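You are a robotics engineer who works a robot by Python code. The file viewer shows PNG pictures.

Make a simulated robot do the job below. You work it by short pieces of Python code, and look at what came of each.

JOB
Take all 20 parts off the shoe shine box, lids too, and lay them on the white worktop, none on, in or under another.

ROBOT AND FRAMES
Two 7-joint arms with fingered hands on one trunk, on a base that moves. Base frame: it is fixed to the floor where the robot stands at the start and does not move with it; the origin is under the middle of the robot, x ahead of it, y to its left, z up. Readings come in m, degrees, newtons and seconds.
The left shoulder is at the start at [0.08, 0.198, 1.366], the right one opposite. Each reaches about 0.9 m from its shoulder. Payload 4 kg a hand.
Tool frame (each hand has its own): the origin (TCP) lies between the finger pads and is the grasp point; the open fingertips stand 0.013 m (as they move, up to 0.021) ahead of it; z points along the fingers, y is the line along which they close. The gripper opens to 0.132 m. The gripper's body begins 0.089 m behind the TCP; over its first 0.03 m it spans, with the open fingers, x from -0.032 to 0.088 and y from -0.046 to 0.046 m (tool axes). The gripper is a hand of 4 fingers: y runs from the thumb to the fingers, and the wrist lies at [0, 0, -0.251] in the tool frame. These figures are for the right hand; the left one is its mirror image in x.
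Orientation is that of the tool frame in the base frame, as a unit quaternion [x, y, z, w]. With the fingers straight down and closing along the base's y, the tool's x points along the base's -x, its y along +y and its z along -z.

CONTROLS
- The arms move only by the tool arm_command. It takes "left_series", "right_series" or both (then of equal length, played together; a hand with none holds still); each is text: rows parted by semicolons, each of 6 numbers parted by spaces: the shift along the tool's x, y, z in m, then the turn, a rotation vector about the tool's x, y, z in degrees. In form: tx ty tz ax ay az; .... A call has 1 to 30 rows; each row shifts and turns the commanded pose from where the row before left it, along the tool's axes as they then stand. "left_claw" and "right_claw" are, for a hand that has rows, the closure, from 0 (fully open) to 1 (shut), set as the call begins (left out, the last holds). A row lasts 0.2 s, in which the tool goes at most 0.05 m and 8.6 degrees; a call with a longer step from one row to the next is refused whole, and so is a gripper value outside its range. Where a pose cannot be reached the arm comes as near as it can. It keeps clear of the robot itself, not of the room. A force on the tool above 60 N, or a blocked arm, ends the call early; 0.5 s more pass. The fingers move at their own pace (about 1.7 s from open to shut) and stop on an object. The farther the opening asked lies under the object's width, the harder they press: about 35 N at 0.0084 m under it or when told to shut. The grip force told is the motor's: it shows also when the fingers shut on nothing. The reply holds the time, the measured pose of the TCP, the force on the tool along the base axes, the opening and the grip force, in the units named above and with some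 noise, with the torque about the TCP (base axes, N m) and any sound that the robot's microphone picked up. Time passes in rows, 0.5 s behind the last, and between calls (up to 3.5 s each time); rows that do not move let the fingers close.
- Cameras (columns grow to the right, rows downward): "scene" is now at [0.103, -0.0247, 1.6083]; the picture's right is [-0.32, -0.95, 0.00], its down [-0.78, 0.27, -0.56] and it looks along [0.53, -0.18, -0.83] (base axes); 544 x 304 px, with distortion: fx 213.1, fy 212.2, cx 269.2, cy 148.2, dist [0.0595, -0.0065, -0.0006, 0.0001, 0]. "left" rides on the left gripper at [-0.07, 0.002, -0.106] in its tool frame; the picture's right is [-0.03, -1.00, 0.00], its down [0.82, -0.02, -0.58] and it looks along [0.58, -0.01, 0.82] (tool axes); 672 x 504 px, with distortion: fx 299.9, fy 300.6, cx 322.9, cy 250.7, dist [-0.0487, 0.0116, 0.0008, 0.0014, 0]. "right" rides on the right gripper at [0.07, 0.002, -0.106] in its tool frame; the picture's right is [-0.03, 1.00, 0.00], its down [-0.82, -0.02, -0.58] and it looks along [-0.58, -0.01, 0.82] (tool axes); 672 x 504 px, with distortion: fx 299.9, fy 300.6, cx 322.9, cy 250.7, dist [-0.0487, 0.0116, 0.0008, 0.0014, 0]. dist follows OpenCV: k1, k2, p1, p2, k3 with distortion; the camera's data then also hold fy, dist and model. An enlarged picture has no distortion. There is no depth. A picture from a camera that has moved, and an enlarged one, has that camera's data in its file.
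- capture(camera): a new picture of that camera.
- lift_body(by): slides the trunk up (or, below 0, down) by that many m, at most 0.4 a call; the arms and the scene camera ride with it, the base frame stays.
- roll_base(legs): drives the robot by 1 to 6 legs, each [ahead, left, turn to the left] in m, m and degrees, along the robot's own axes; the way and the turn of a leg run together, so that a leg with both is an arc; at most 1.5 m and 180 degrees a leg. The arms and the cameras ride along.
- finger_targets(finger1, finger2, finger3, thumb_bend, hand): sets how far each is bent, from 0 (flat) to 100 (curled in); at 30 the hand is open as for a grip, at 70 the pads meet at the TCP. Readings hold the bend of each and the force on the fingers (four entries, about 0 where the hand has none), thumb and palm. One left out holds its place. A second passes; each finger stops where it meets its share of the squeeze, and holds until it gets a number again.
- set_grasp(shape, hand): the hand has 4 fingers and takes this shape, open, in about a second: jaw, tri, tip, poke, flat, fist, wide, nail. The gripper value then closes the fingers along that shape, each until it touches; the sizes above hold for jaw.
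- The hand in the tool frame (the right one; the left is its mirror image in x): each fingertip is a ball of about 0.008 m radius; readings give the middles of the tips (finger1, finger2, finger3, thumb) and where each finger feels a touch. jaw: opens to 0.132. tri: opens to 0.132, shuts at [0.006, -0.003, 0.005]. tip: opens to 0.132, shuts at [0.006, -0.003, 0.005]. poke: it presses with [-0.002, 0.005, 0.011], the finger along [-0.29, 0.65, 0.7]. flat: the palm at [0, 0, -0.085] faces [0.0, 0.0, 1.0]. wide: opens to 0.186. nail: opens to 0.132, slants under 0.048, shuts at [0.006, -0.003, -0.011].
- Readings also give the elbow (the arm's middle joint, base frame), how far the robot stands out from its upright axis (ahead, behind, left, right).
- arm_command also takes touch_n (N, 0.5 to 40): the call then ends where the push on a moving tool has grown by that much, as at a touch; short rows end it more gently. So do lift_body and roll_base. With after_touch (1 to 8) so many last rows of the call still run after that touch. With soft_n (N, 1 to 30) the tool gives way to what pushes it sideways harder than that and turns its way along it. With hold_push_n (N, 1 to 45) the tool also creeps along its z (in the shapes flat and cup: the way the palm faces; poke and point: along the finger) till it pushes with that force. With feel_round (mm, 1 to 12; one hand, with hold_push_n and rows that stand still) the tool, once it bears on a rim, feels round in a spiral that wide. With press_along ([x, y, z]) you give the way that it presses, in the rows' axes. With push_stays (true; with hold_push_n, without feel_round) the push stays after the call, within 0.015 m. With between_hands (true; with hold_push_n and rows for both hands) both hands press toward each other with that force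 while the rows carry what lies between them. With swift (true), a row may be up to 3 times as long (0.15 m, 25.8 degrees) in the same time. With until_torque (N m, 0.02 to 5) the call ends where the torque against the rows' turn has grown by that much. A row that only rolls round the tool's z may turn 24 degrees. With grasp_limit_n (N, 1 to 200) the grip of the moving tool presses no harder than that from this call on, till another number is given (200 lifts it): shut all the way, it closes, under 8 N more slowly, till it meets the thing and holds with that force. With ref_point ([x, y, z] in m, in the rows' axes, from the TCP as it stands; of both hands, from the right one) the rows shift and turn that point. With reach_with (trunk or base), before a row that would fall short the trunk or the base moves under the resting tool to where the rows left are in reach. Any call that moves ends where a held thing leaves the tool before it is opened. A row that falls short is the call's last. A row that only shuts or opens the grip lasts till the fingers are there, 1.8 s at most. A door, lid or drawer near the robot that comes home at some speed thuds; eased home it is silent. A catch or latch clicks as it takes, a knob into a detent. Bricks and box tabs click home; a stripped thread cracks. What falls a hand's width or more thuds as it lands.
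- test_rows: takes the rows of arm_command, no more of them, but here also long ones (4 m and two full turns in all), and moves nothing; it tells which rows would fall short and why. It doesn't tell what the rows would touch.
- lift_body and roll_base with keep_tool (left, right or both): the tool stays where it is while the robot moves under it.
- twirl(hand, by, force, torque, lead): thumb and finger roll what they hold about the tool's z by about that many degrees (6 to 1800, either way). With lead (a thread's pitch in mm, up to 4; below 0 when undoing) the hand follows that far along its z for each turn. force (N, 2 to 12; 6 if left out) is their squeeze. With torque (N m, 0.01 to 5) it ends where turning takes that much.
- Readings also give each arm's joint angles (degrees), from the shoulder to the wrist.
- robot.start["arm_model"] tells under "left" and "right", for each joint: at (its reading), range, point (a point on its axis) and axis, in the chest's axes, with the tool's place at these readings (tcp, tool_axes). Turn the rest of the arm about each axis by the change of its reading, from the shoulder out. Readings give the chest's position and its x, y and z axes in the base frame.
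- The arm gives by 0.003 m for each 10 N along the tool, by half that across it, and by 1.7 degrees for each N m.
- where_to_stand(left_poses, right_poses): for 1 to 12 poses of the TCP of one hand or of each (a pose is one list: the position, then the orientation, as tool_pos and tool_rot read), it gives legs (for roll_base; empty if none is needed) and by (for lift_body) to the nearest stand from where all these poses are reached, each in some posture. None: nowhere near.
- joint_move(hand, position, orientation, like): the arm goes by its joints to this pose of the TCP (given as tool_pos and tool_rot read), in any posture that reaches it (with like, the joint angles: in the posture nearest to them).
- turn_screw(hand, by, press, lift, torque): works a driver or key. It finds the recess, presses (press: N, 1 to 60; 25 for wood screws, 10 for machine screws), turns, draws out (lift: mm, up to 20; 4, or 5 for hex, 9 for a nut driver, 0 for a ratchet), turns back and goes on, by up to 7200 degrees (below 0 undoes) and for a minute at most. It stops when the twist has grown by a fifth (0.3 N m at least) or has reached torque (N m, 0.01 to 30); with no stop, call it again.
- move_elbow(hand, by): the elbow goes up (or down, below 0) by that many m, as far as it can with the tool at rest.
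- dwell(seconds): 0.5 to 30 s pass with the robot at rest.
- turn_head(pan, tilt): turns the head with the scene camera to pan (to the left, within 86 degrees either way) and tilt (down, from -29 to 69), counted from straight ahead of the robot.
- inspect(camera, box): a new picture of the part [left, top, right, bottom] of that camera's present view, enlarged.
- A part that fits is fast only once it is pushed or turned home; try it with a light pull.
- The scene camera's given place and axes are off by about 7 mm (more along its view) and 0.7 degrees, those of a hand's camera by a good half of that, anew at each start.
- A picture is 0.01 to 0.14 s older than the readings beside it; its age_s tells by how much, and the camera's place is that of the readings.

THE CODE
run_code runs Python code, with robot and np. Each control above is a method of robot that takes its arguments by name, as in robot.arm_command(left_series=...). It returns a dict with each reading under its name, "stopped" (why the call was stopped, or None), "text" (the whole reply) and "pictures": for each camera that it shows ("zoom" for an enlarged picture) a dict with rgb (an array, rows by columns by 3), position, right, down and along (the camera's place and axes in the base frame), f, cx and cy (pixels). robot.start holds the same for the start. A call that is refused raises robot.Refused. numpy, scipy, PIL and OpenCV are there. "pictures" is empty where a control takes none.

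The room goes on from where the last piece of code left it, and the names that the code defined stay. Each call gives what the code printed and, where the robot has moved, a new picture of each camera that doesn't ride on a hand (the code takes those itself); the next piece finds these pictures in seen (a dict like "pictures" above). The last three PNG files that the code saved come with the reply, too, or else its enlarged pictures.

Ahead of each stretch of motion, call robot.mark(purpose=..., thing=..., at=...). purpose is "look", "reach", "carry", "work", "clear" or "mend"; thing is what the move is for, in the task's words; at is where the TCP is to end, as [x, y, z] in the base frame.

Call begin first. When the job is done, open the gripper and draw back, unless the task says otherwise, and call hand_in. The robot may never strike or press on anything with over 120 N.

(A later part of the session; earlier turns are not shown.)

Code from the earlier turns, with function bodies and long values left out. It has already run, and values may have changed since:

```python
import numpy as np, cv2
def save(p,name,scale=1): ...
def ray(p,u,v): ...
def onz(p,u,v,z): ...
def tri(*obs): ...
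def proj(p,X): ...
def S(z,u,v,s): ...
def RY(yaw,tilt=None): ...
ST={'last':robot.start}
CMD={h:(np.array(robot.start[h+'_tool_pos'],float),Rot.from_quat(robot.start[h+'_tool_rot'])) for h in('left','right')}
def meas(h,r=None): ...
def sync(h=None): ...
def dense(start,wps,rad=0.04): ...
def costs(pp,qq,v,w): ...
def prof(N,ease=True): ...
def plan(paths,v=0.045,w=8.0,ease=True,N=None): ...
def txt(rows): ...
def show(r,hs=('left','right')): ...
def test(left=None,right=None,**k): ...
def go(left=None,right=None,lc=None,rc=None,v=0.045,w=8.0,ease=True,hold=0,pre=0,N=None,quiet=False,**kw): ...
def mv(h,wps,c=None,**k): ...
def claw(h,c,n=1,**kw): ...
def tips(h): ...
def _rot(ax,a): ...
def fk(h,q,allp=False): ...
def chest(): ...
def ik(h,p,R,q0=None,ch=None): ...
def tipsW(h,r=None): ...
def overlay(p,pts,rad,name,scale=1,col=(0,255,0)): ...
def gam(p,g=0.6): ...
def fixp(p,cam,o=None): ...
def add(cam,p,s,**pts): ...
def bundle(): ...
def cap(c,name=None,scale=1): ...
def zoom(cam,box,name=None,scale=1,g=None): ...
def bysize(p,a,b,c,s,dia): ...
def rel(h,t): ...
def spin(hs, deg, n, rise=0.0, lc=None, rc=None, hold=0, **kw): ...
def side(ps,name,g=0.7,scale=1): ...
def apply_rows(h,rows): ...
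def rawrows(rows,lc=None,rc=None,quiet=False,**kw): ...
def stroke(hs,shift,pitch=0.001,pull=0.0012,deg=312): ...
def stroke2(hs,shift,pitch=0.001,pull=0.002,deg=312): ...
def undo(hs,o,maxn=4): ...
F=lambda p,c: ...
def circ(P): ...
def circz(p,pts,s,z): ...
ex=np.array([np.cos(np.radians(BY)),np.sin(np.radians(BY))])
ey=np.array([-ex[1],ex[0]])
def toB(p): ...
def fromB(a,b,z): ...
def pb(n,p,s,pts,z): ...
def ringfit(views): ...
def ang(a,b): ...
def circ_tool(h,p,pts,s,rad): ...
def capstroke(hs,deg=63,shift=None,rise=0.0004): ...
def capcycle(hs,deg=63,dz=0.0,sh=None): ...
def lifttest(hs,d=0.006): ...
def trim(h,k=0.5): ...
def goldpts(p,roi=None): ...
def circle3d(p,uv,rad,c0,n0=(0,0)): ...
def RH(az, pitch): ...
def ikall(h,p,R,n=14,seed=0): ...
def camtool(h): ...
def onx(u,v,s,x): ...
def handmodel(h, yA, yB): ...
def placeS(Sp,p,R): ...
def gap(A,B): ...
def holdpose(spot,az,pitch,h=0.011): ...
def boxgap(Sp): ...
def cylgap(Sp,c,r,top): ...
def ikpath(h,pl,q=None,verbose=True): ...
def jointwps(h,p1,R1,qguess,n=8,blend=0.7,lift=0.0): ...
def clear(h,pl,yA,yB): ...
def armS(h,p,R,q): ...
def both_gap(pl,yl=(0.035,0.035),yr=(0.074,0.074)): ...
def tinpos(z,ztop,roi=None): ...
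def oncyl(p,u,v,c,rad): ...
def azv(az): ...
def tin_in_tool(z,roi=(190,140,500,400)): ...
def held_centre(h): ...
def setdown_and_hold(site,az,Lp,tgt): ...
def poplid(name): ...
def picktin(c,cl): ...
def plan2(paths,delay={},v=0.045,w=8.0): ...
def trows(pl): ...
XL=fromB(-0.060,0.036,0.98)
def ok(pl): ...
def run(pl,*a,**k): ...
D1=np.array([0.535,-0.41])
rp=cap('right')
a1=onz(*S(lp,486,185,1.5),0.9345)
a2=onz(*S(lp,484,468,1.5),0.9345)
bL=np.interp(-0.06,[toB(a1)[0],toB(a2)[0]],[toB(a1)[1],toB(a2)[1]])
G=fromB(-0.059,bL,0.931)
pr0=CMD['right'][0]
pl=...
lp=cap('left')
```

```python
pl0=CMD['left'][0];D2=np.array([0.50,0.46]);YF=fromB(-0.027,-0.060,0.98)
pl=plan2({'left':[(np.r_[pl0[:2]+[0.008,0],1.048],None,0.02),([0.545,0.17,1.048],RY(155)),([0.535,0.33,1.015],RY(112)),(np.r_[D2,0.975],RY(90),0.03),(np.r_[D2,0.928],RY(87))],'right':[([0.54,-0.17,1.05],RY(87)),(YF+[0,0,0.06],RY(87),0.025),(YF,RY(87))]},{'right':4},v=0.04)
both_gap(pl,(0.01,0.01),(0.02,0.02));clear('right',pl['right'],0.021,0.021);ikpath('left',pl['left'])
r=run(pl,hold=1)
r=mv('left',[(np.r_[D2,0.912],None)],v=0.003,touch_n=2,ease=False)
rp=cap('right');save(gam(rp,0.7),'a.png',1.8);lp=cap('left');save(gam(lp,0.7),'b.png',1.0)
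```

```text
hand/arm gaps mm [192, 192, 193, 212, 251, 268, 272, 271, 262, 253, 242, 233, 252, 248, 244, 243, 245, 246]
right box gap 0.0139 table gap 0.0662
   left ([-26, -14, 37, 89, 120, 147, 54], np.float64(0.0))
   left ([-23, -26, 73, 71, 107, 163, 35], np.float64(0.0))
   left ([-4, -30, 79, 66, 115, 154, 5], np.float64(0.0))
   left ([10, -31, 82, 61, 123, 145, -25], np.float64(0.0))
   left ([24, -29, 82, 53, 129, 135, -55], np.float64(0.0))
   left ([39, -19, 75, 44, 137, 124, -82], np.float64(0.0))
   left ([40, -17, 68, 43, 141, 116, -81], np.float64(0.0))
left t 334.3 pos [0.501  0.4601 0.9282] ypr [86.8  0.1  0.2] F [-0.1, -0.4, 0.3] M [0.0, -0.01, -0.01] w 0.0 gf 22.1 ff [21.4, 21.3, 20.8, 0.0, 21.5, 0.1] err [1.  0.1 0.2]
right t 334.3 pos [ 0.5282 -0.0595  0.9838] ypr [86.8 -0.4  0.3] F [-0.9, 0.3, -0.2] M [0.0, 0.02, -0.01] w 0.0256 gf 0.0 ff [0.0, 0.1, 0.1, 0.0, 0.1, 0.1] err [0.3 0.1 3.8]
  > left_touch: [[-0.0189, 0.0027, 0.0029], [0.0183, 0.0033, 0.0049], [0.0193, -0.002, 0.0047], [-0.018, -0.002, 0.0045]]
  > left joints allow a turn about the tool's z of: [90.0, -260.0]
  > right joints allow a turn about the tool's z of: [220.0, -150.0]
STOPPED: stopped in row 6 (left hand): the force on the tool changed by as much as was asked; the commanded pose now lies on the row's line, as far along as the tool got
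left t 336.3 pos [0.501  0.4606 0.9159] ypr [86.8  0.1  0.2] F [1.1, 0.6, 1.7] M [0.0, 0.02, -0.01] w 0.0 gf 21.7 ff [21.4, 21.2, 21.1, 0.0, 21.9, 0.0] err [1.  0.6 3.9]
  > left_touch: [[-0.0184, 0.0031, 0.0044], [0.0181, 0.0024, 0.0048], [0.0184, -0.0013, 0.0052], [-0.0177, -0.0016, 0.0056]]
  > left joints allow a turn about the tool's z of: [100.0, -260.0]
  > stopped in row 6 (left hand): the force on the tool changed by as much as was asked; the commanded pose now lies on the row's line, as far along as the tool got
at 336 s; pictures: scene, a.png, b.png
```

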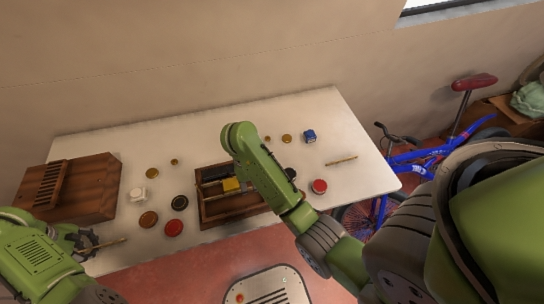

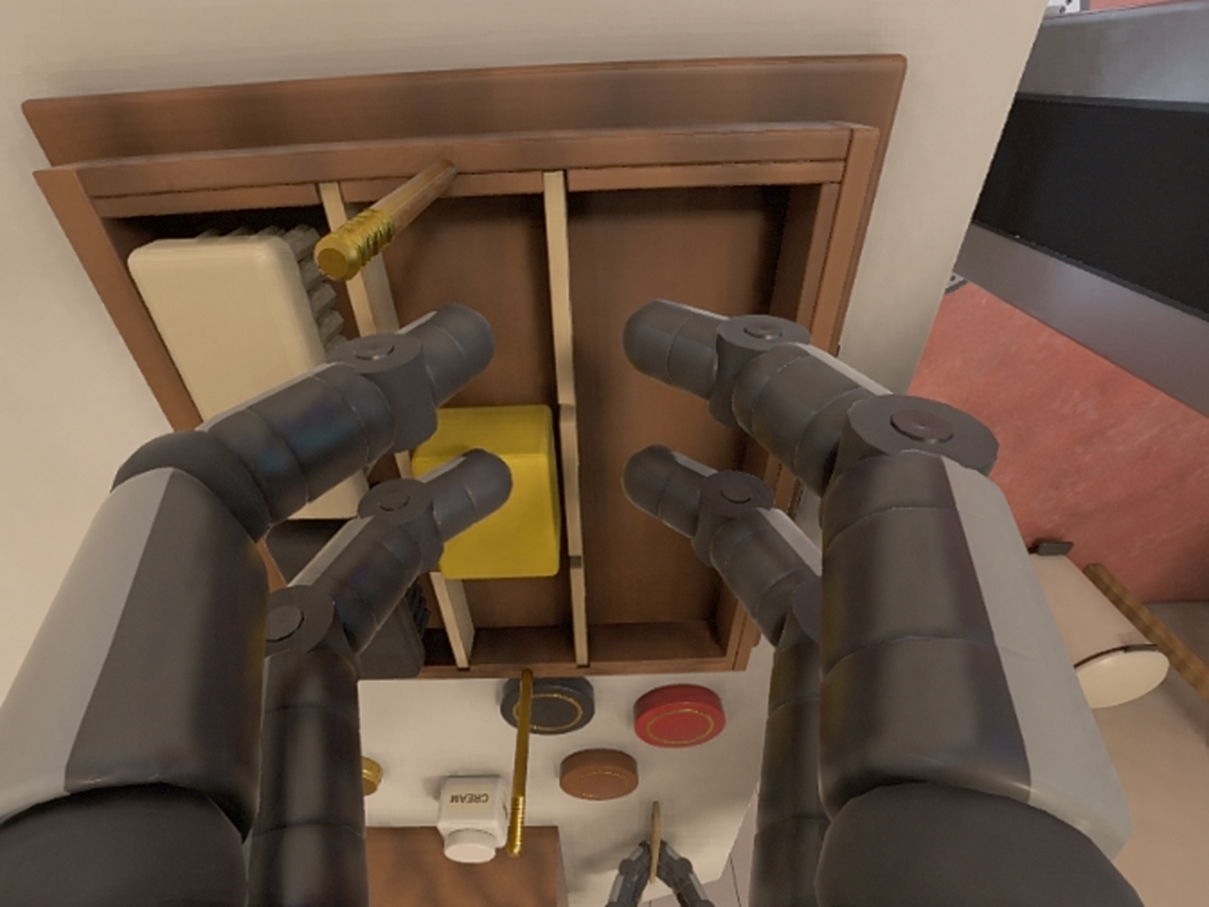

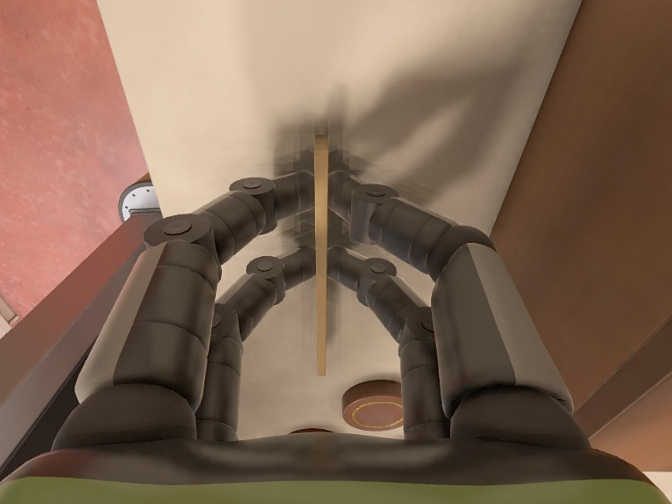

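```python
import inspect as _i
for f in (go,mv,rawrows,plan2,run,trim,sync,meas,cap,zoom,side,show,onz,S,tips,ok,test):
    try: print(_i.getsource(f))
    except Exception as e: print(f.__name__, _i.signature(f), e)
print(CMD)
a=cap('scene','s',2); b=cap('left','l',1.5); c=cap('right','r',1.5)
```

```text
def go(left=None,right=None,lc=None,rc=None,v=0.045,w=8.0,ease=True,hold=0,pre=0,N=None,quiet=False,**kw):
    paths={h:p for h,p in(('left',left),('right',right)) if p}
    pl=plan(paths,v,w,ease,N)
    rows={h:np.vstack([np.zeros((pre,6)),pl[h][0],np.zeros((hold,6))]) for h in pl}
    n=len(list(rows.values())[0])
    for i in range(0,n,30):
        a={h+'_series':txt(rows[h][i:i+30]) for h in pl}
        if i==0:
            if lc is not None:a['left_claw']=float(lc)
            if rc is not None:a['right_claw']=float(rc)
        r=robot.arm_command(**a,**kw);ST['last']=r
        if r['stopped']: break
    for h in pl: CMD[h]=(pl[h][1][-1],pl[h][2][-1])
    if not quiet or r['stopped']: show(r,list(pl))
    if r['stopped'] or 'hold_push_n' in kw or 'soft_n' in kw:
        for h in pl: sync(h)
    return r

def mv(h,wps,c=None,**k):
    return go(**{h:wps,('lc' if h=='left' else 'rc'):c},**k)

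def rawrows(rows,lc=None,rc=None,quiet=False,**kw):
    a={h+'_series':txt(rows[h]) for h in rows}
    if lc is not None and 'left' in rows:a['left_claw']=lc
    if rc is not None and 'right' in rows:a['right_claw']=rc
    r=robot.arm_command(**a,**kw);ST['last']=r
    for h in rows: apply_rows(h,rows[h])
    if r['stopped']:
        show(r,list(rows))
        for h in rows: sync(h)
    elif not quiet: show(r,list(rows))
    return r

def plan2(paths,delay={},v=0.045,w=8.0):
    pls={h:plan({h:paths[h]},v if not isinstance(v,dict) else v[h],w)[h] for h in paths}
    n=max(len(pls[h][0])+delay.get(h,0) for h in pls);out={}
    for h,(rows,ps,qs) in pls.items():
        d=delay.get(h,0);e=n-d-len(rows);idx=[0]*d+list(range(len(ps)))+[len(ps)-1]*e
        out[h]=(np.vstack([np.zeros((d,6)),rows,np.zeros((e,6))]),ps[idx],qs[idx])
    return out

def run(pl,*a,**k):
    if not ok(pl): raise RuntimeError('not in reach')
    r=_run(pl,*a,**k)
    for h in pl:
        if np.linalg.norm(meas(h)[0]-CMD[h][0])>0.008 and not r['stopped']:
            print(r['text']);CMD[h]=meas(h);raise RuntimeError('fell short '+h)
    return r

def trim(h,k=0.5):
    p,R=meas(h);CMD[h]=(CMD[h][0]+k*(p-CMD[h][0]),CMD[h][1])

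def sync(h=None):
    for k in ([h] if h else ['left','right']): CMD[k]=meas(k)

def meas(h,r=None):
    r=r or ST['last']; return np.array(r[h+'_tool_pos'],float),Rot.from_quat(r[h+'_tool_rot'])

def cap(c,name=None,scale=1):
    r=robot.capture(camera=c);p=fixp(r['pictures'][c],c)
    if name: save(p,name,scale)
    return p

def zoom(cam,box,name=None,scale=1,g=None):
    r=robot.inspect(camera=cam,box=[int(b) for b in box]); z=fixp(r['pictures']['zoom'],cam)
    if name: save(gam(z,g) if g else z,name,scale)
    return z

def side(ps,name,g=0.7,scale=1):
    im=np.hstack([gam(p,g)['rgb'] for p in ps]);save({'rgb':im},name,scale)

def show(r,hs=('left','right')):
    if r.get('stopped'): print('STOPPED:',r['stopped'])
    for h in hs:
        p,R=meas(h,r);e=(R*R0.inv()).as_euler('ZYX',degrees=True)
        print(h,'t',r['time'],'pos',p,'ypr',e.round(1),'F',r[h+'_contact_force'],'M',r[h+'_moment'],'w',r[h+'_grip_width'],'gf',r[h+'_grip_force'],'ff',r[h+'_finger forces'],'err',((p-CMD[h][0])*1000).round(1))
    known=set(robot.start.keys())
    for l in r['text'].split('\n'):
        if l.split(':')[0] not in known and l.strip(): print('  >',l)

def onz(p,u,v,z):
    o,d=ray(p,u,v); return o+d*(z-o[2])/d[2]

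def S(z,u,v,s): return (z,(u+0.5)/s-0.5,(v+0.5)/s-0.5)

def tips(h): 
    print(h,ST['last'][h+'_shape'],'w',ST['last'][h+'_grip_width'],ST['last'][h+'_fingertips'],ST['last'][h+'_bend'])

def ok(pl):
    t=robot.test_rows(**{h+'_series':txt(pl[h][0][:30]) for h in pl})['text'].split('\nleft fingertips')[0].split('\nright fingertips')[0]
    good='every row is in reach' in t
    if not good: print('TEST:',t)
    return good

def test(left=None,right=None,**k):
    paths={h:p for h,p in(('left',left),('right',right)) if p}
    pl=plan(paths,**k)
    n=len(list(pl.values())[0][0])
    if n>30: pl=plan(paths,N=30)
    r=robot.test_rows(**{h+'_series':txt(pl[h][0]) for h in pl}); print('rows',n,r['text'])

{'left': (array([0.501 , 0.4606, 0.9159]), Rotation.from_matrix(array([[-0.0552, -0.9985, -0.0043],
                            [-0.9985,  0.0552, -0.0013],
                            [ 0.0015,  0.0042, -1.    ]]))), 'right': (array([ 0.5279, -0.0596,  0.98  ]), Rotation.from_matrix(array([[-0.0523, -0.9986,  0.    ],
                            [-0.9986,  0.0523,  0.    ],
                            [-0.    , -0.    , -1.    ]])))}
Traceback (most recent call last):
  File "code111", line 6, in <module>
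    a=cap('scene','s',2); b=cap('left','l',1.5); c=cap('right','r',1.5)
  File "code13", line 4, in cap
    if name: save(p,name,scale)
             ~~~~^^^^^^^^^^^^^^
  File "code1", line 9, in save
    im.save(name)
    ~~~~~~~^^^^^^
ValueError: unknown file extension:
at 336 s; pictures: none, as the robot has not moved
```

```python
sp=cap('scene','s.png',2); lp=cap('left','l.png',1.5); rp=cap('right','r.png',1.8)
```

```text
at 336 s; pictures: s.png, l.png, r.png
```

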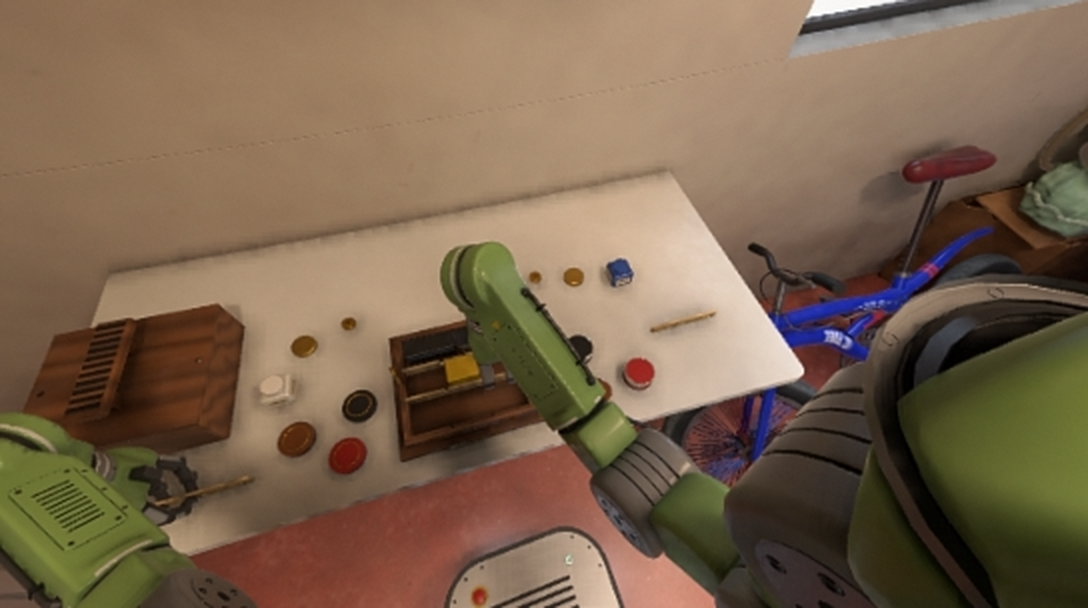

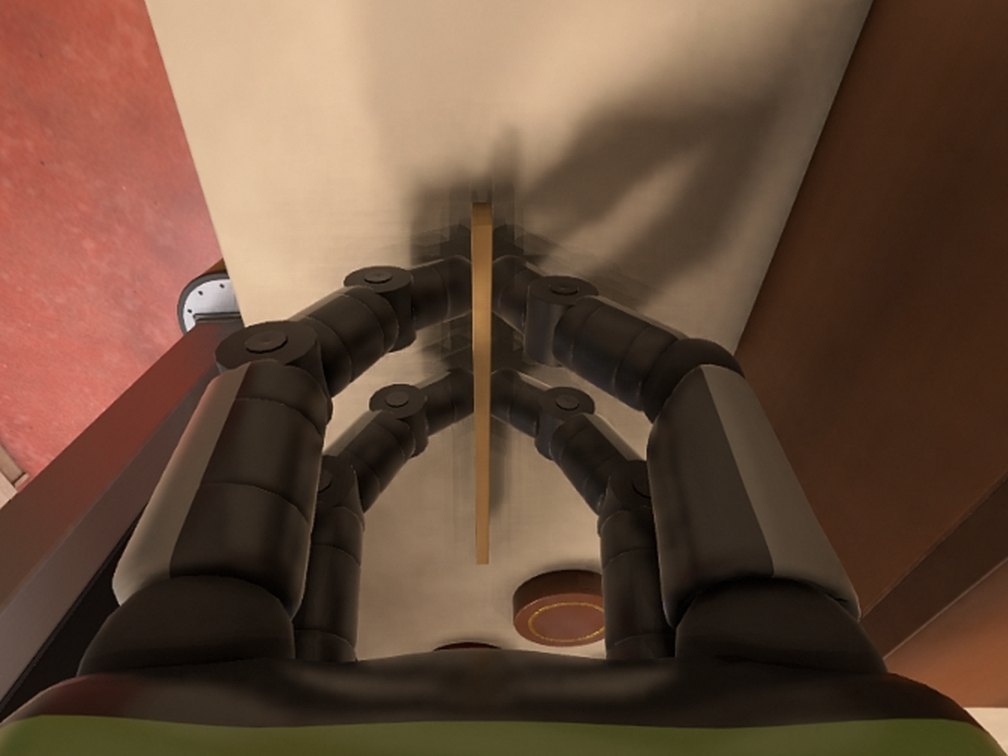

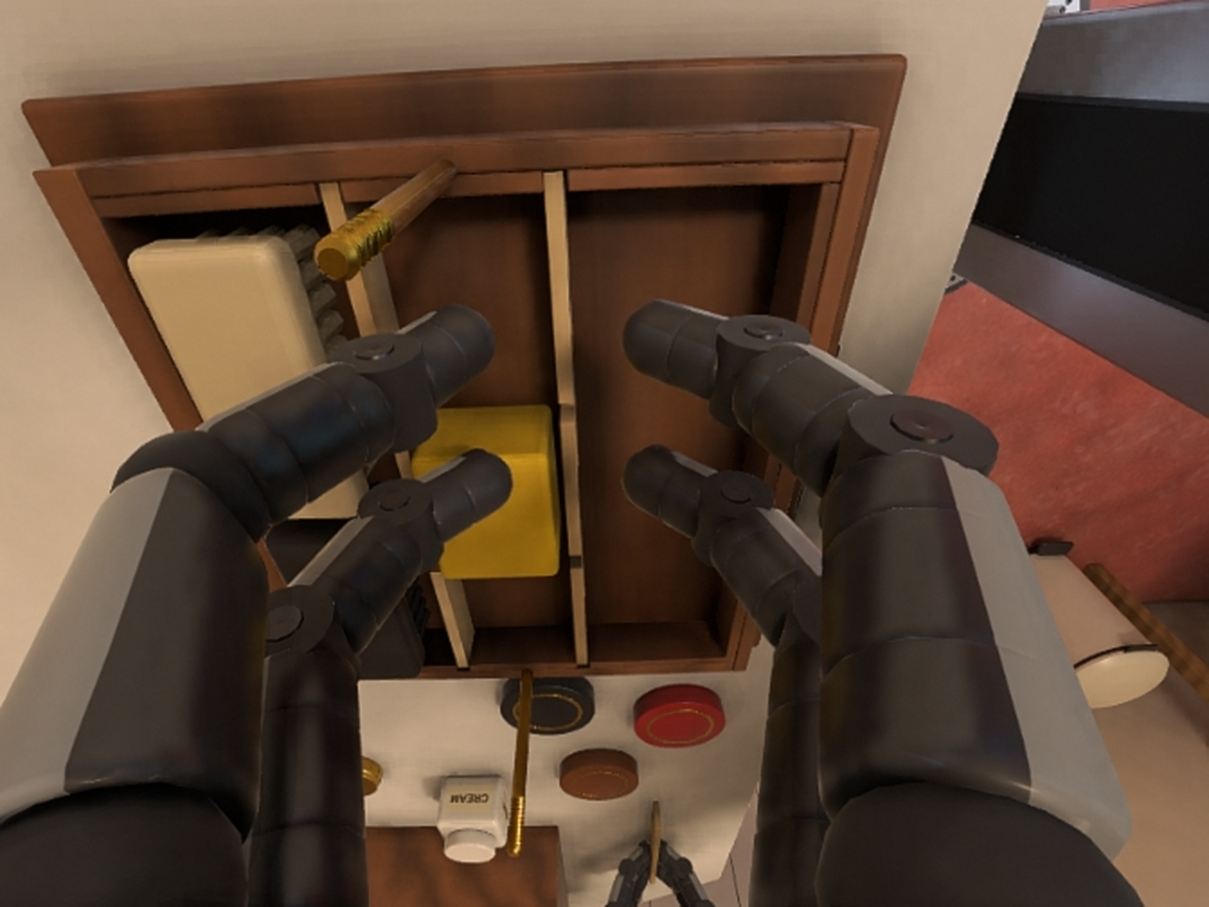

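```python
for uv in [(554,172),(566,402),(577,555),(583,665)]:
    print(uv,toB(onz(*S(rp,*uv,1.8),0.935)).round(4))
for uv in [(555,453),(415,455),(558,574),(443,577)]:
    print('sponge top',uv,toB(onz(*S(rp,*uv,1.8),0.9455)).round(4))
for uv in [(550,405),(440,408)]:
    print('sponge bottom',uv,toB(onz(*S(rp,*uv,1.8),0.9145)).round(4))
print(rp['position'],meas('right')[0],toB(meas('right')[0]))
tips('right');tips('left')
show(ST['last'])
```

```text
(554, 172) [-0.0251 -0.1045]
(566, 402) [-0.0254 -0.0383]
(577, 555) [-0.0268  0.0308]
(583, 665) [-0.0274  0.1056]
sponge top (555, 453) [-0.0217 -0.0261]
sponge top (415, 455) [ 0.0228 -0.0265]
sponge top (558, 574) [-0.0198  0.0298]
sponge top (443, 577) [0.0239 0.0305]
sponge bottom (550, 405) [-0.0186 -0.0252]
sponge bottom (440, 408) [ 0.0216 -0.0251]
[ 0.5193 -0.1243  1.0833] [ 0.5285 -0.0593  0.9837] [-0.0264 -0.0597]
right tip w 0.0256 [[0.0174, 0.0211, 0.0051], [-0.0175, 0.0212, 0.0051], [-0.0177, -0.0215, 0.0053], [0.0183, -0.0204, 0.0052]] [62.0, 62.0, 62.0, 62.0]
left tip w 0.0 [[-0.0183, 0.0086, 0.0038], [0.0173, 0.0066, 0.0045], [0.0183, -0.0069, 0.0047], [-0.0193, -0.0065, 0.004]] [70.0, 70.0, 70.0, 70.0]
STOPPED: stopped in row 6 (left hand): the force on the tool changed by as much as was asked; the commanded pose now lies on the row's line, as far along as the tool got
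left t 336.3 pos [0.501  0.4606 0.9159] ypr [86.8  0.1  0.2] F [1.1, 0.6, 1.7] M [0.0, 0.02, -0.01] w 0.0 gf 21.7 ff [21.4, 21.2, 21.1, 0.0, 21.9, 0.0] err [0. 0. 0.]
right t 336.3 pos [ 0.5285 -0.0593  0.9837] ypr [86.8 -0.4  0.3] F [0.2, 0.4, 0.0] M [-0.03, -0.03, -0.02] w 0.0256 gf 0.1 ff [0.1, 0.0, 0.0, 0.1, 0.0, 0.0] err [0.6 0.3 3.7]
  > left_touch: [[-0.0184, 0.0031, 0.0044], [0.0181, 0.0024, 0.0048], [0.0184, -0.0013, 0.0052], [-0.0177, -0.0016, 0.0056]]
  > left joints allow a turn about the tool's z of: [100.0, -260.0]
  > stopped in row 6 (left hand): the force on the tool changed by as much as was asked; the commanded pose now lies on the row's line, as far along as the tool got
at 336 s; pictures: none, as the robot has not moved
```

```python
trim('right',0.7)
tg=fromB(-0.0256,-0.0605,0.931)
robot.mark(purpose='reach',thing='front long divider',at=tg.tolist())
pl=plan2({'left':[(CMD['left'][0]+[0,0,0.045],None)],'right':[(tg,RY(86.9))]},{'left':5},v={'left':0.012,'right':0.007})
print(len(pl['left'][0]))
r=run(pl,lc=0.8,touch_n=4)
rp2=cap('right','r.png',1.8); lp=cap('left','l.png',1.2)
```

```text
11
left t 340.0 pos [0.5012 0.4601 0.9601] ypr [86.8  0.1  0.2] F [-0.3, -0.2, 0.4] M [0.03, -0.01, -0.03] w 0.0266 gf 0.1 ff [0.0, 0.0, 0.1, 0.0, 0.0, 0.0] err [ 0.2 -0.5 -0.8]
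right t 340.0 pos [ 0.529  -0.0589  0.9322] ypr [86.8 -0.4  0.3] F [0.4, -0.2, 0.7] M [0.01, 0.01, -0.01] w 0.0256 gf 0.1 ff [0.0, 0.1, 0.1, 0.0, 0.1, 0.1] err [-0.3  1.2  1.2]
  > left joints allow a turn about the tool's z of: [90.0, -270.0]
  > right joints allow a turn about the tool's z of: [200.0, -160.0]
at 340 s; pictures: scene, r.png, l.png
```

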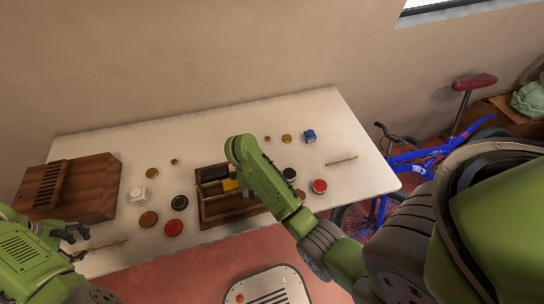

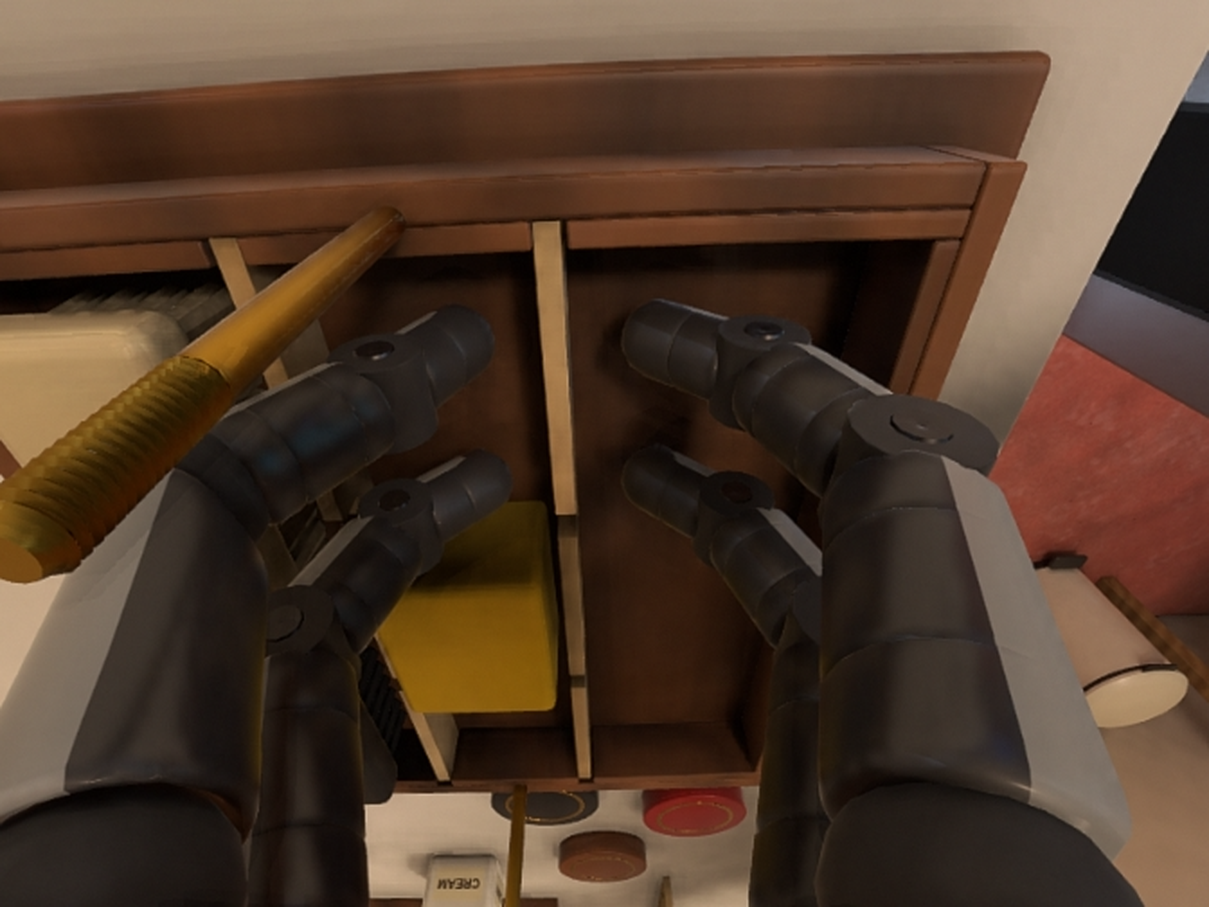

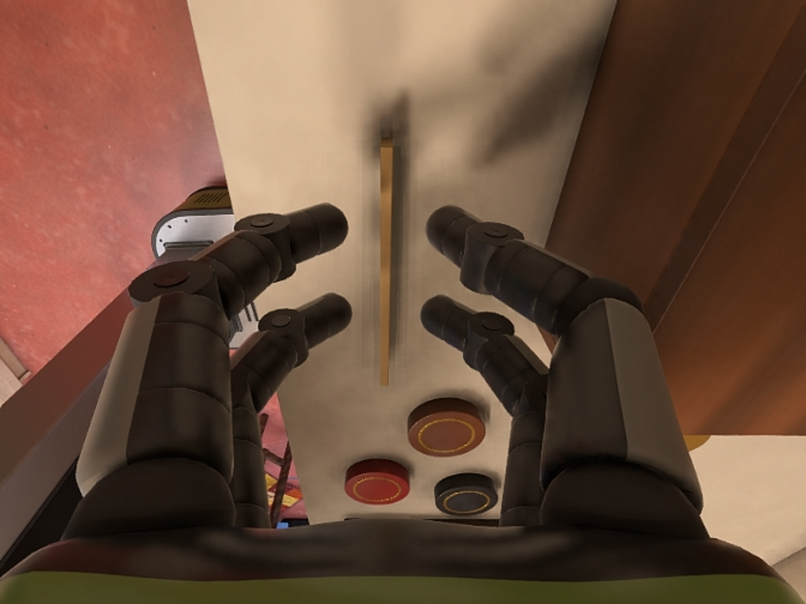

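```python
r=rawrows({'right':np.zeros((3,6))},rc=1.0,grasp_limit_n=22)
tg=CMD['right'][0]+[0,0,0.028]
robot.mark(purpose='work',thing='front long divider',at=tg.tolist())
r=mv('right',[(tg,None)],v=0.005,touch_n=12)
rp3=cap('right','r.png',1.8)
```

```text
right t 341.8 pos [ 0.53   -0.0587  0.9311] ypr [87.  -0.5  0.2] F [3.1, 0.4, 0.8] M [0.06, -0.02, 0.1] w 0.0 gf 22.0 ff [18.3, 20.5, 19.5, 0.0, 22.1, 0.0] err [0.7 1.4 0.1]
  > left_mean force: [0.06, 0.06, 0.01]
  > right_mean force: [0.95, 0.01, 0.24]
  > right_touch: [[0.0182, 0.0042, 0.0044], [-0.0187, 0.0031, 0.0047], [-0.018, -0.0011, 0.0046], [0.0184, -0.0008, 0.0046]]
  > right joints allow a turn about the tool's z of: [200.0, -160.0]
right t 343.5 pos [ 0.5282 -0.0605  0.9595] ypr [86.8 -0.2  0.1] F [-0.4, -0.4, 0.4] M [0.01, 0.01, 0.0] w 0.0 gf 21.9 ff [20.3, 20.6, 20.2, 0.0, 20.8, 0.0] err [-1.1 -0.4  0.5]
  > right_touch: [[0.0186, 0.0039, 0.003], [-0.018, 0.0042, 0.0053], [-0.0181, 0.0, 0.0049], [0.0194, -0.0016, 0.0053]]
  > right joints allow a turn about the tool's z of: [220.0, -150.0]
at 344 s; pictures: scene, r.png
```

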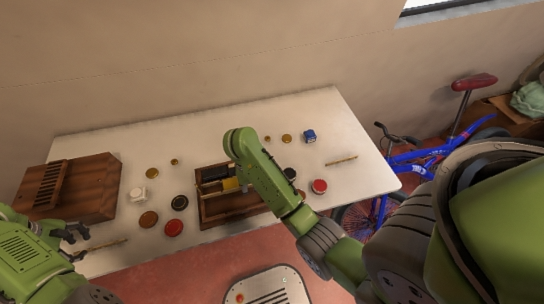

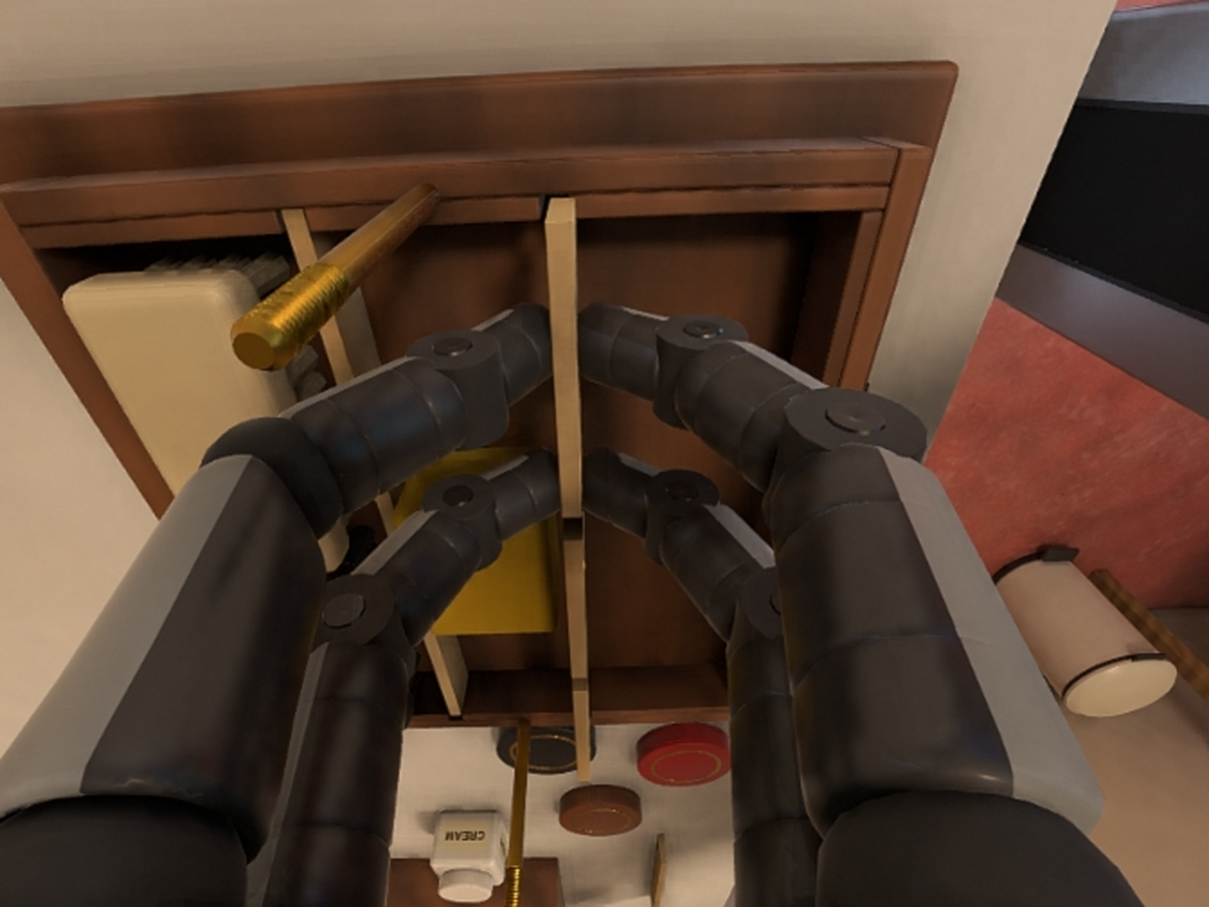

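```python
trim('right',0.4);trim('left',0.4)
p0=CMD['right'][0];l0=CMD['left'][0]
PR=np.array([0.618,-0.458,0.924])
hb=fromB(0.067,0.049,0.995)
pl=plan2({'right':[(np.r_[p0[:2],1.047],None,0.025),(np.array([0.60,-0.30,1.047]),None,0.06),(np.r_[PR[:2],1.0],None,0.05),(PR,None)],
          'left':[(l0+[0.01,-0.03,0.07],None,0.04),(np.array([0.63,0.17,1.045]),None,0.06),(np.r_[hb[:2],1.04],None,0.03),(hb,RY(86.9))]},{'left':3},v={'right':0.04,'left':0.04})
print(len(pl['left'][0]),ok(pl))
clear('right',pl['right'],0.008,0.008);clear('left',pl['left'],0.035,0.035);both_gap(pl,(0.035,0.035),(0.008,0.008))
```

```text
18 True
right box gap 0.0084 table gap 0.0102
left box gap 0.0275 table gap 0.0466
hand/arm gaps mm [246, 244, 242, 241, 243, 242, 240, 240, 245, 252, 262, 273, 281, 287, 286, 278, 268, 267, 268]
at 344 s; pictures: scene
```

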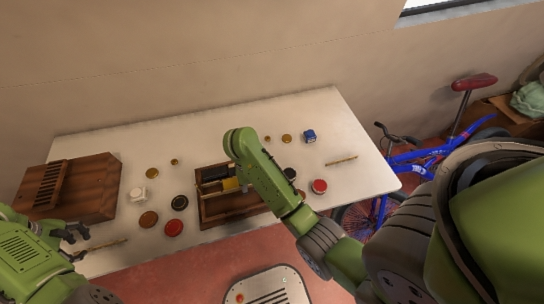

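```python
robot.mark(purpose='carry',thing='front long divider',at=PR.tolist())
r=run(pl,lc=0.58)
rp4=cap('right','r.png',1.2); lp=cap('left','l.png',1.8)
```

```text
right t 348.3 pos [ 0.6166 -0.4575  0.923 ] ypr [86.8 -0.5  0.2] F [0.1, 0.7, 0.5] M [-0.03, -0.03, -0.02] w 0.0 gf 21.5 ff [20.7, 20.2, 20.1, 0.1, 20.5, 0.1] err [-1.4  0.5 -1. ]
left t 348.3 pos [0.6271 0.042  0.9942] ypr [86.9 -0.3  0. ] F [-0.4, -0.9, 0.4] M [0.02, 0.02, 0.02] w 0.0548 gf 0.0 ff [0.0, 0.1, 0.0, 0.0, 0.0, 0.0] err [-0.6 -2.2 -0.8]
  > right_touch: [[0.0177, 0.0042, 0.0042], [-0.0185, 0.0035, 0.0051], [-0.0181, -0.0013, 0.0049], [0.0191, -0.0012, 0.0049]]
  > left joints allow a turn about the tool's z of: [150.0, -220.0]
  > right joints allow a turn about the tool's z of: [240.0, -110.0]
at 348 s; pictures: scene, r.png, l.png
```

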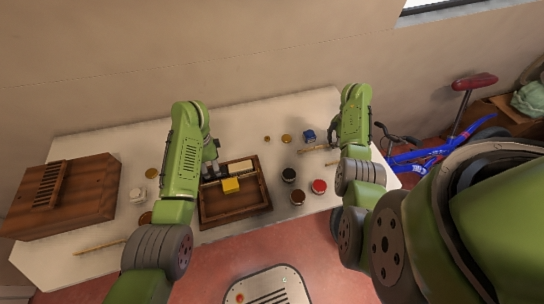

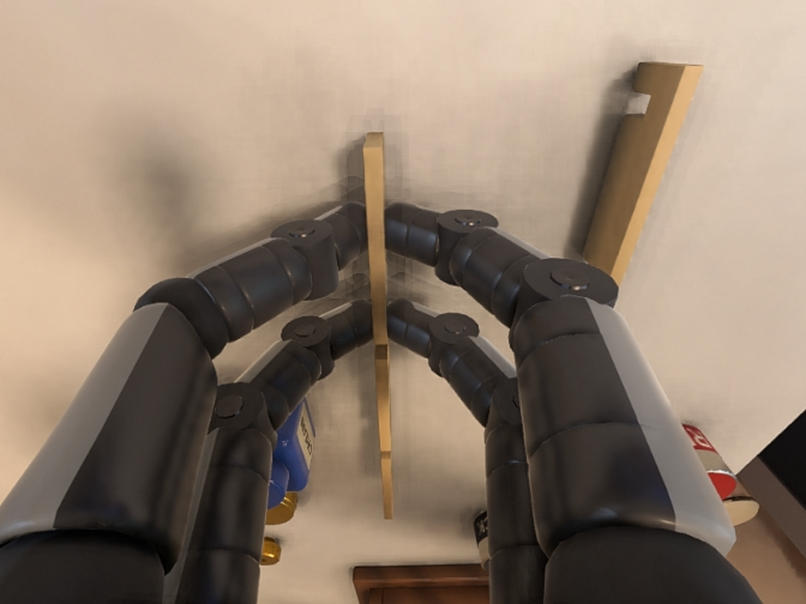

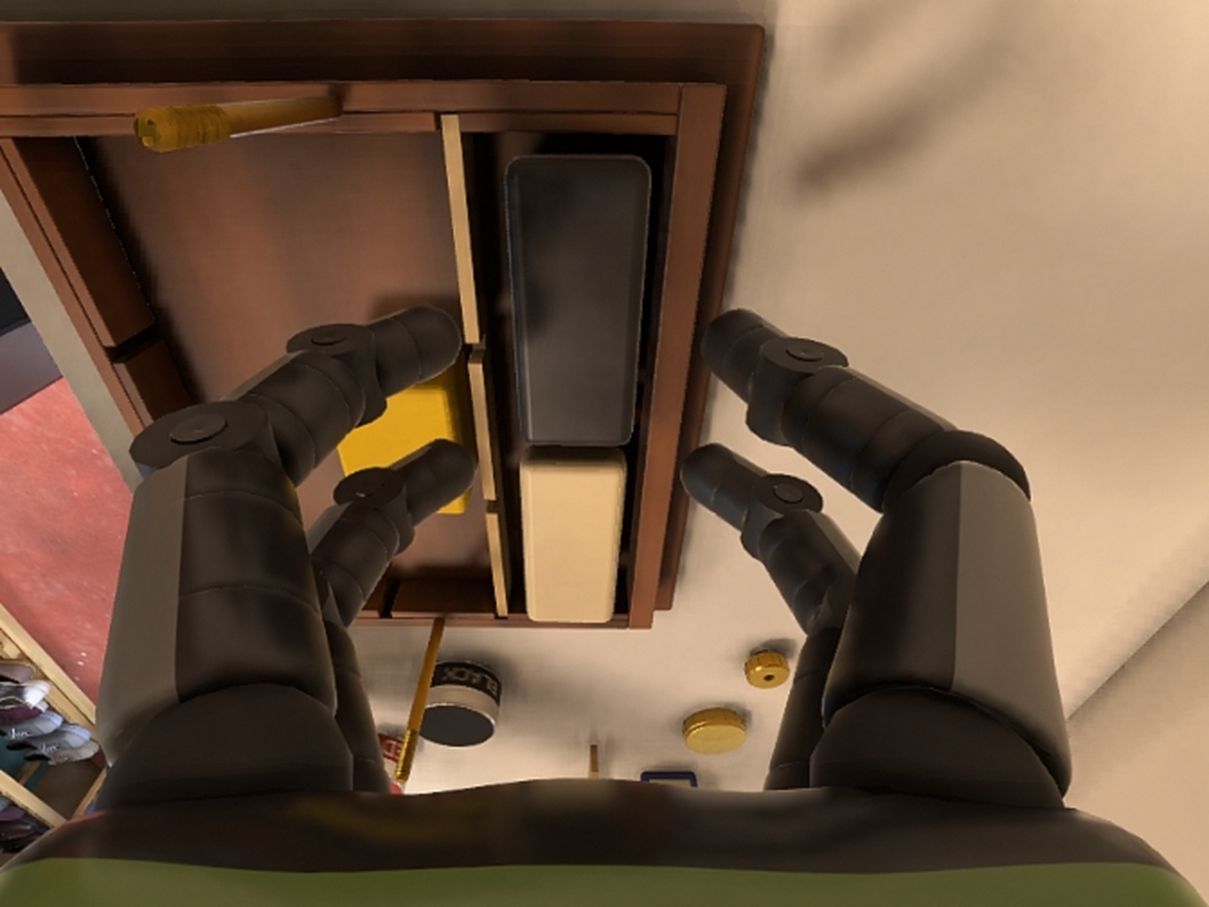

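```python
trim('right',0.4)
r=mv('right',[(np.r_[CMD['right'][0][:2],0.9145],None)],v=0.0022,touch_n=2.2,ease=False)
zb=zoom('left',[250,50,420,260],'zb.png',1.5,0.55)
zc=zoom('left',[260,220,400,360],'zc.png',1.5,0.8)
zs=zoom('scene',[195,140,285,200],'zs.png',2,0.7)
```

```text
STOPPED: stopped in row 5 (right hand): the force on the tool changed by as much as was asked; the commanded pose now lies on the row's line, as far along as the tool got
right t 349.9 pos [ 0.6167 -0.4572  0.9178] ypr [86.8 -0.5  0.2] F [0.9, 0.0, 0.2] M [-0.06, 0.02, 0.02] w 0.0 gf 21.8 ff [20.9, 20.3, 20.2, 0.0, 20.9, 0.1] err [-0.7  0.6  3.3]
  > right_touch: [[0.0181, 0.0035, 0.0037], [-0.0181, 0.0031, 0.0051], [-0.0179, -0.0009, 0.0043], [0.0184, -0.0015, 0.0049]]
  > right joints allow a turn about the tool's z of: [240.0, -110.0]
  > stopped in row 5 (right hand): the force on the tool changed by as much as was asked; the commanded pose now lies on the row's line, as far along as the tool got
at 350 s; pictures: scene, zb.png, zc.png, zs.png
```

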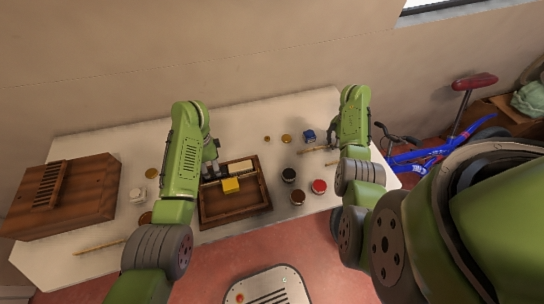

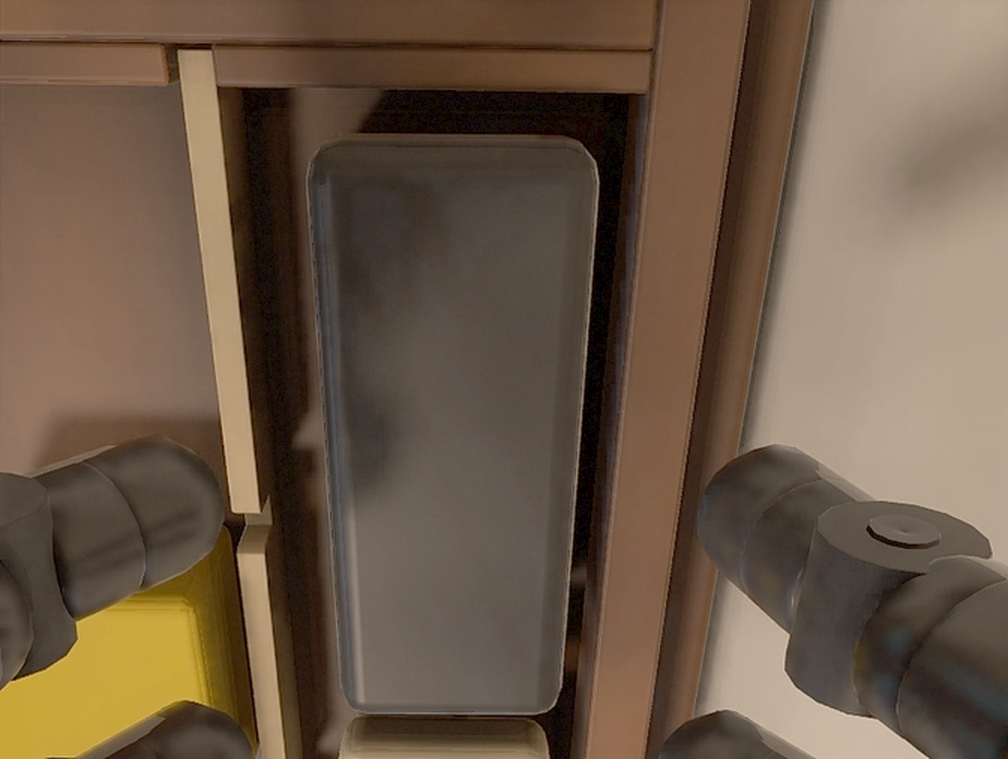

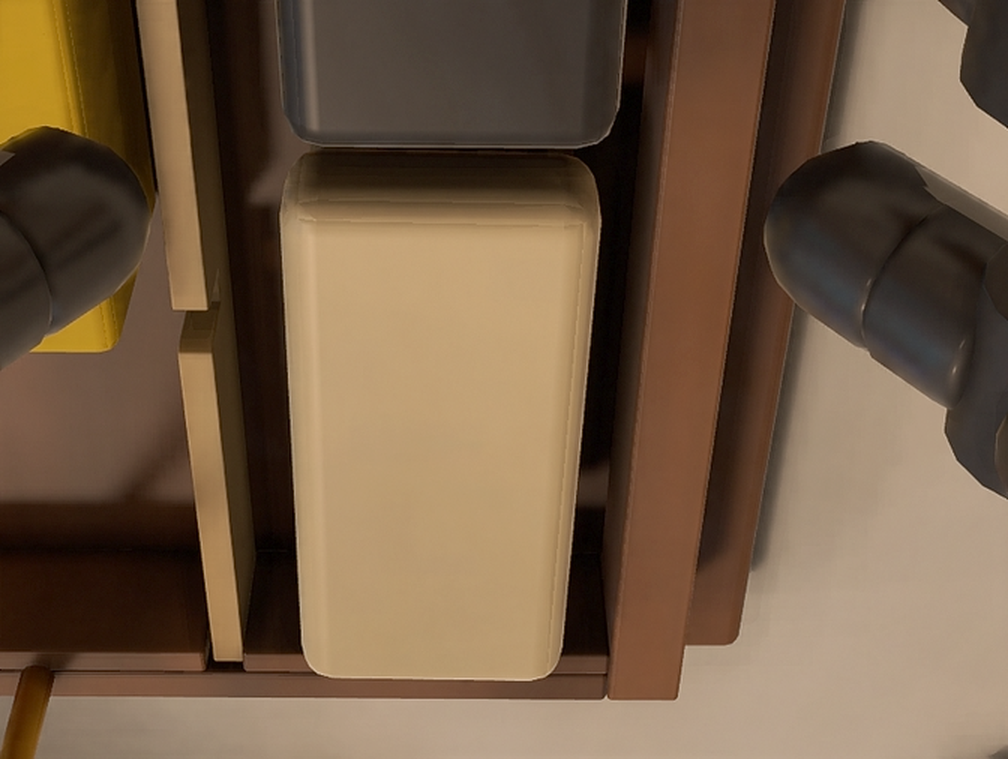

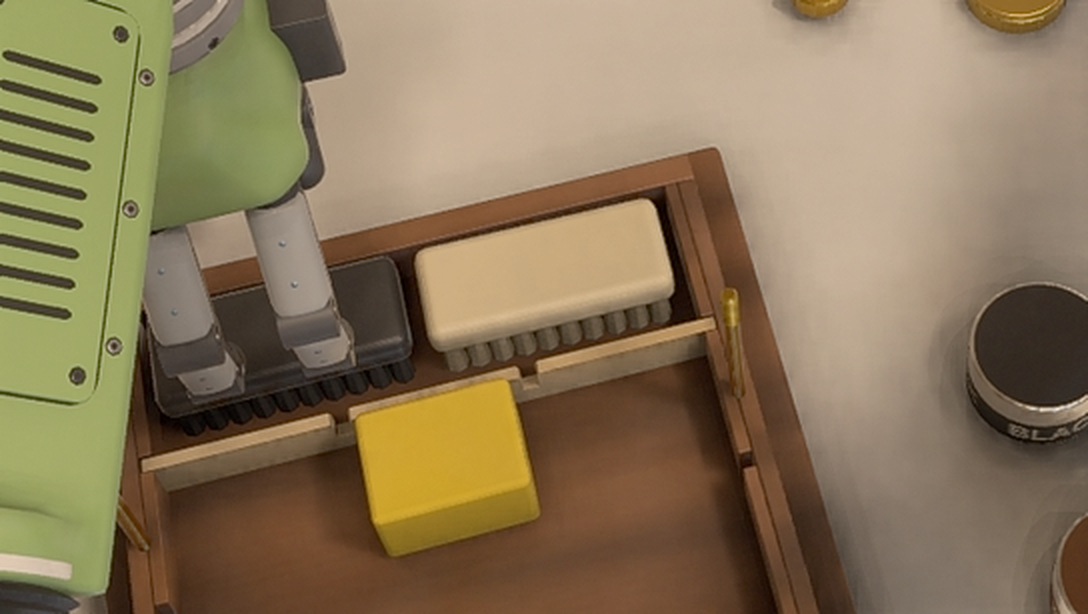

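```python
from scipy.optimize import least_squares
def rayB(p,u,v,s):
    o,d=ray(*S(p,u,v,s)); d=d/np.linalg.norm(d)
    return np.r_[toB(o),o[2]],np.array([d[:2]@ex,d[:2]@ey,d[2]])
def raybox(o,d,lo,hi):
    t=np.linspace(0.03,1.0,20000)[:,None];P=o+t*d
    q=np.maximum(lo-P,P-hi)
    return (np.linalg.norm(np.maximum(q,0),axis=1)+np.minimum(q.max(1),0)).min()
obs=[(zc,1.5,[(281,215),(291,450),(301,650),(600,215),(581,450),(563,650),(430,678),(430,153)]),
     (rp,1.8,[(129,265),(165,345),(200,415),(200,238),(305,290),(318,335)]),
     (rp3,1.8,[(65,302),(120,400),(165,482),(170,272)]),
     (zs,2,[(450,241),(640,199),(480,342),(650,303),(420,300),(668,250)])]
RS=[[rayB(p,u,v,s) for u,v in uv] for p,s,uv in obs]
def res(x,r=0.004,use=(0,1,2,3)):
    lo=np.array([x[0],x[2],x[4]])+r;hi=np.array([x[1],x[3],x[5]])-r
    return np.array([raybox(o,d,lo,hi)-r for k in use for o,d in RS[k]])*1000
for use in [(0,1,2,3),(0,1,2)]:
    f=least_squares(res,[0.0475,0.0863,-0.097,-0.0055,0.931,0.944],kwargs={'use':use},diff_step=None,x_scale=0.001,jac='3-point')
    print(f.x.round(4),f.fun.round(1))
# wall top through same views
for nm,o in {'rear-right outer top corner':[S(zc,678,699,1.5),S(rp,34,172,1.8),S(zs,692,178,2)],'rear divider right end':[S(zc,228,660,1.5),S(rp,328,183,1.8),S(rp3,292,210,1.8),S(zs,713,322,2)]}.items():
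    x,e=tri(*o);print(nm,toB(x).round(4),x[2].round(4),e)
for uv in [(308,190),(325,450),(340,690),(598,190),(578,450),(562,690),(450,135),(450,714)]:
    print('black',uv,toB(onz(*S(zb,*uv,1.5),0.940)).round(4))
for uv in [(650,100),(620,450),(590,740),(740,100),(680,450),(218,100),(250,450),(183,100)]:
    print('wall/div',uv,toB(onz(*S(zb,*uv,1.5),0.935)).round(4))
print(toB(meas('left')[0]))
```

```text
[ 0.0438  0.0834 -0.0932 -0.0009  0.9349  0.9494] [ 0.4  0.5  0.6 -0.8 -1.  -1.  -3.   1.5  0.9  1.5  1.4 -0.  -1.3 -1.6
 -0.2 -0.1  0.5 -0.1  0.2 -0.5  0.3  0.8 -1.2  2. ]
[ 0.0436  0.0833 -0.0928  0.0026  0.9374  0.9495] [-0.   0.3  0.4 -1.2 -0.9 -0.9 -2.9  0.   0.9  1.5  1.4  0.8 -0.3 -0.6
 -0.1 -0.1  0.5  0.8]
rear-right outer top corner [ 0.1018 -0.1112] 0.934 [0.002, 0.0051, 0.0065]
rear divider right end [ 0.0314 -0.1042] 0.9339 [0.0022, 0.0013, 0.001, 0.0012]
black (308, 190) [0.0427 0.0906]
black (325, 450) [0.0432 0.0535]
black (340, 690) [0.0436 0.0082]
black (598, 190) [0.0827 0.0915]
black (578, 450) [0.0832 0.0544]
black (562, 690) [0.0842 0.0091]
black (450, 135) [0.0622 0.0977]
black (450, 714) [0.0638 0.0033]
wall/div (650, 100) [0.0894 0.102 ]
wall/div (620, 450) [0.0907 0.0527]
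wall/div (590, 740) [ 0.0912 -0.0056]
wall/div (740, 100) [0.1016 0.1023]
wall/div (680, 450) [0.1004 0.053 ]
wall/div (218, 100) [0.0304 0.1007]
wall/div (250, 450) [0.0303 0.0514]
wall/div (183, 100) [0.0257 0.1006]
[0.0669 0.0466]
at 350 s; pictures: none, as the robot has not moved
```

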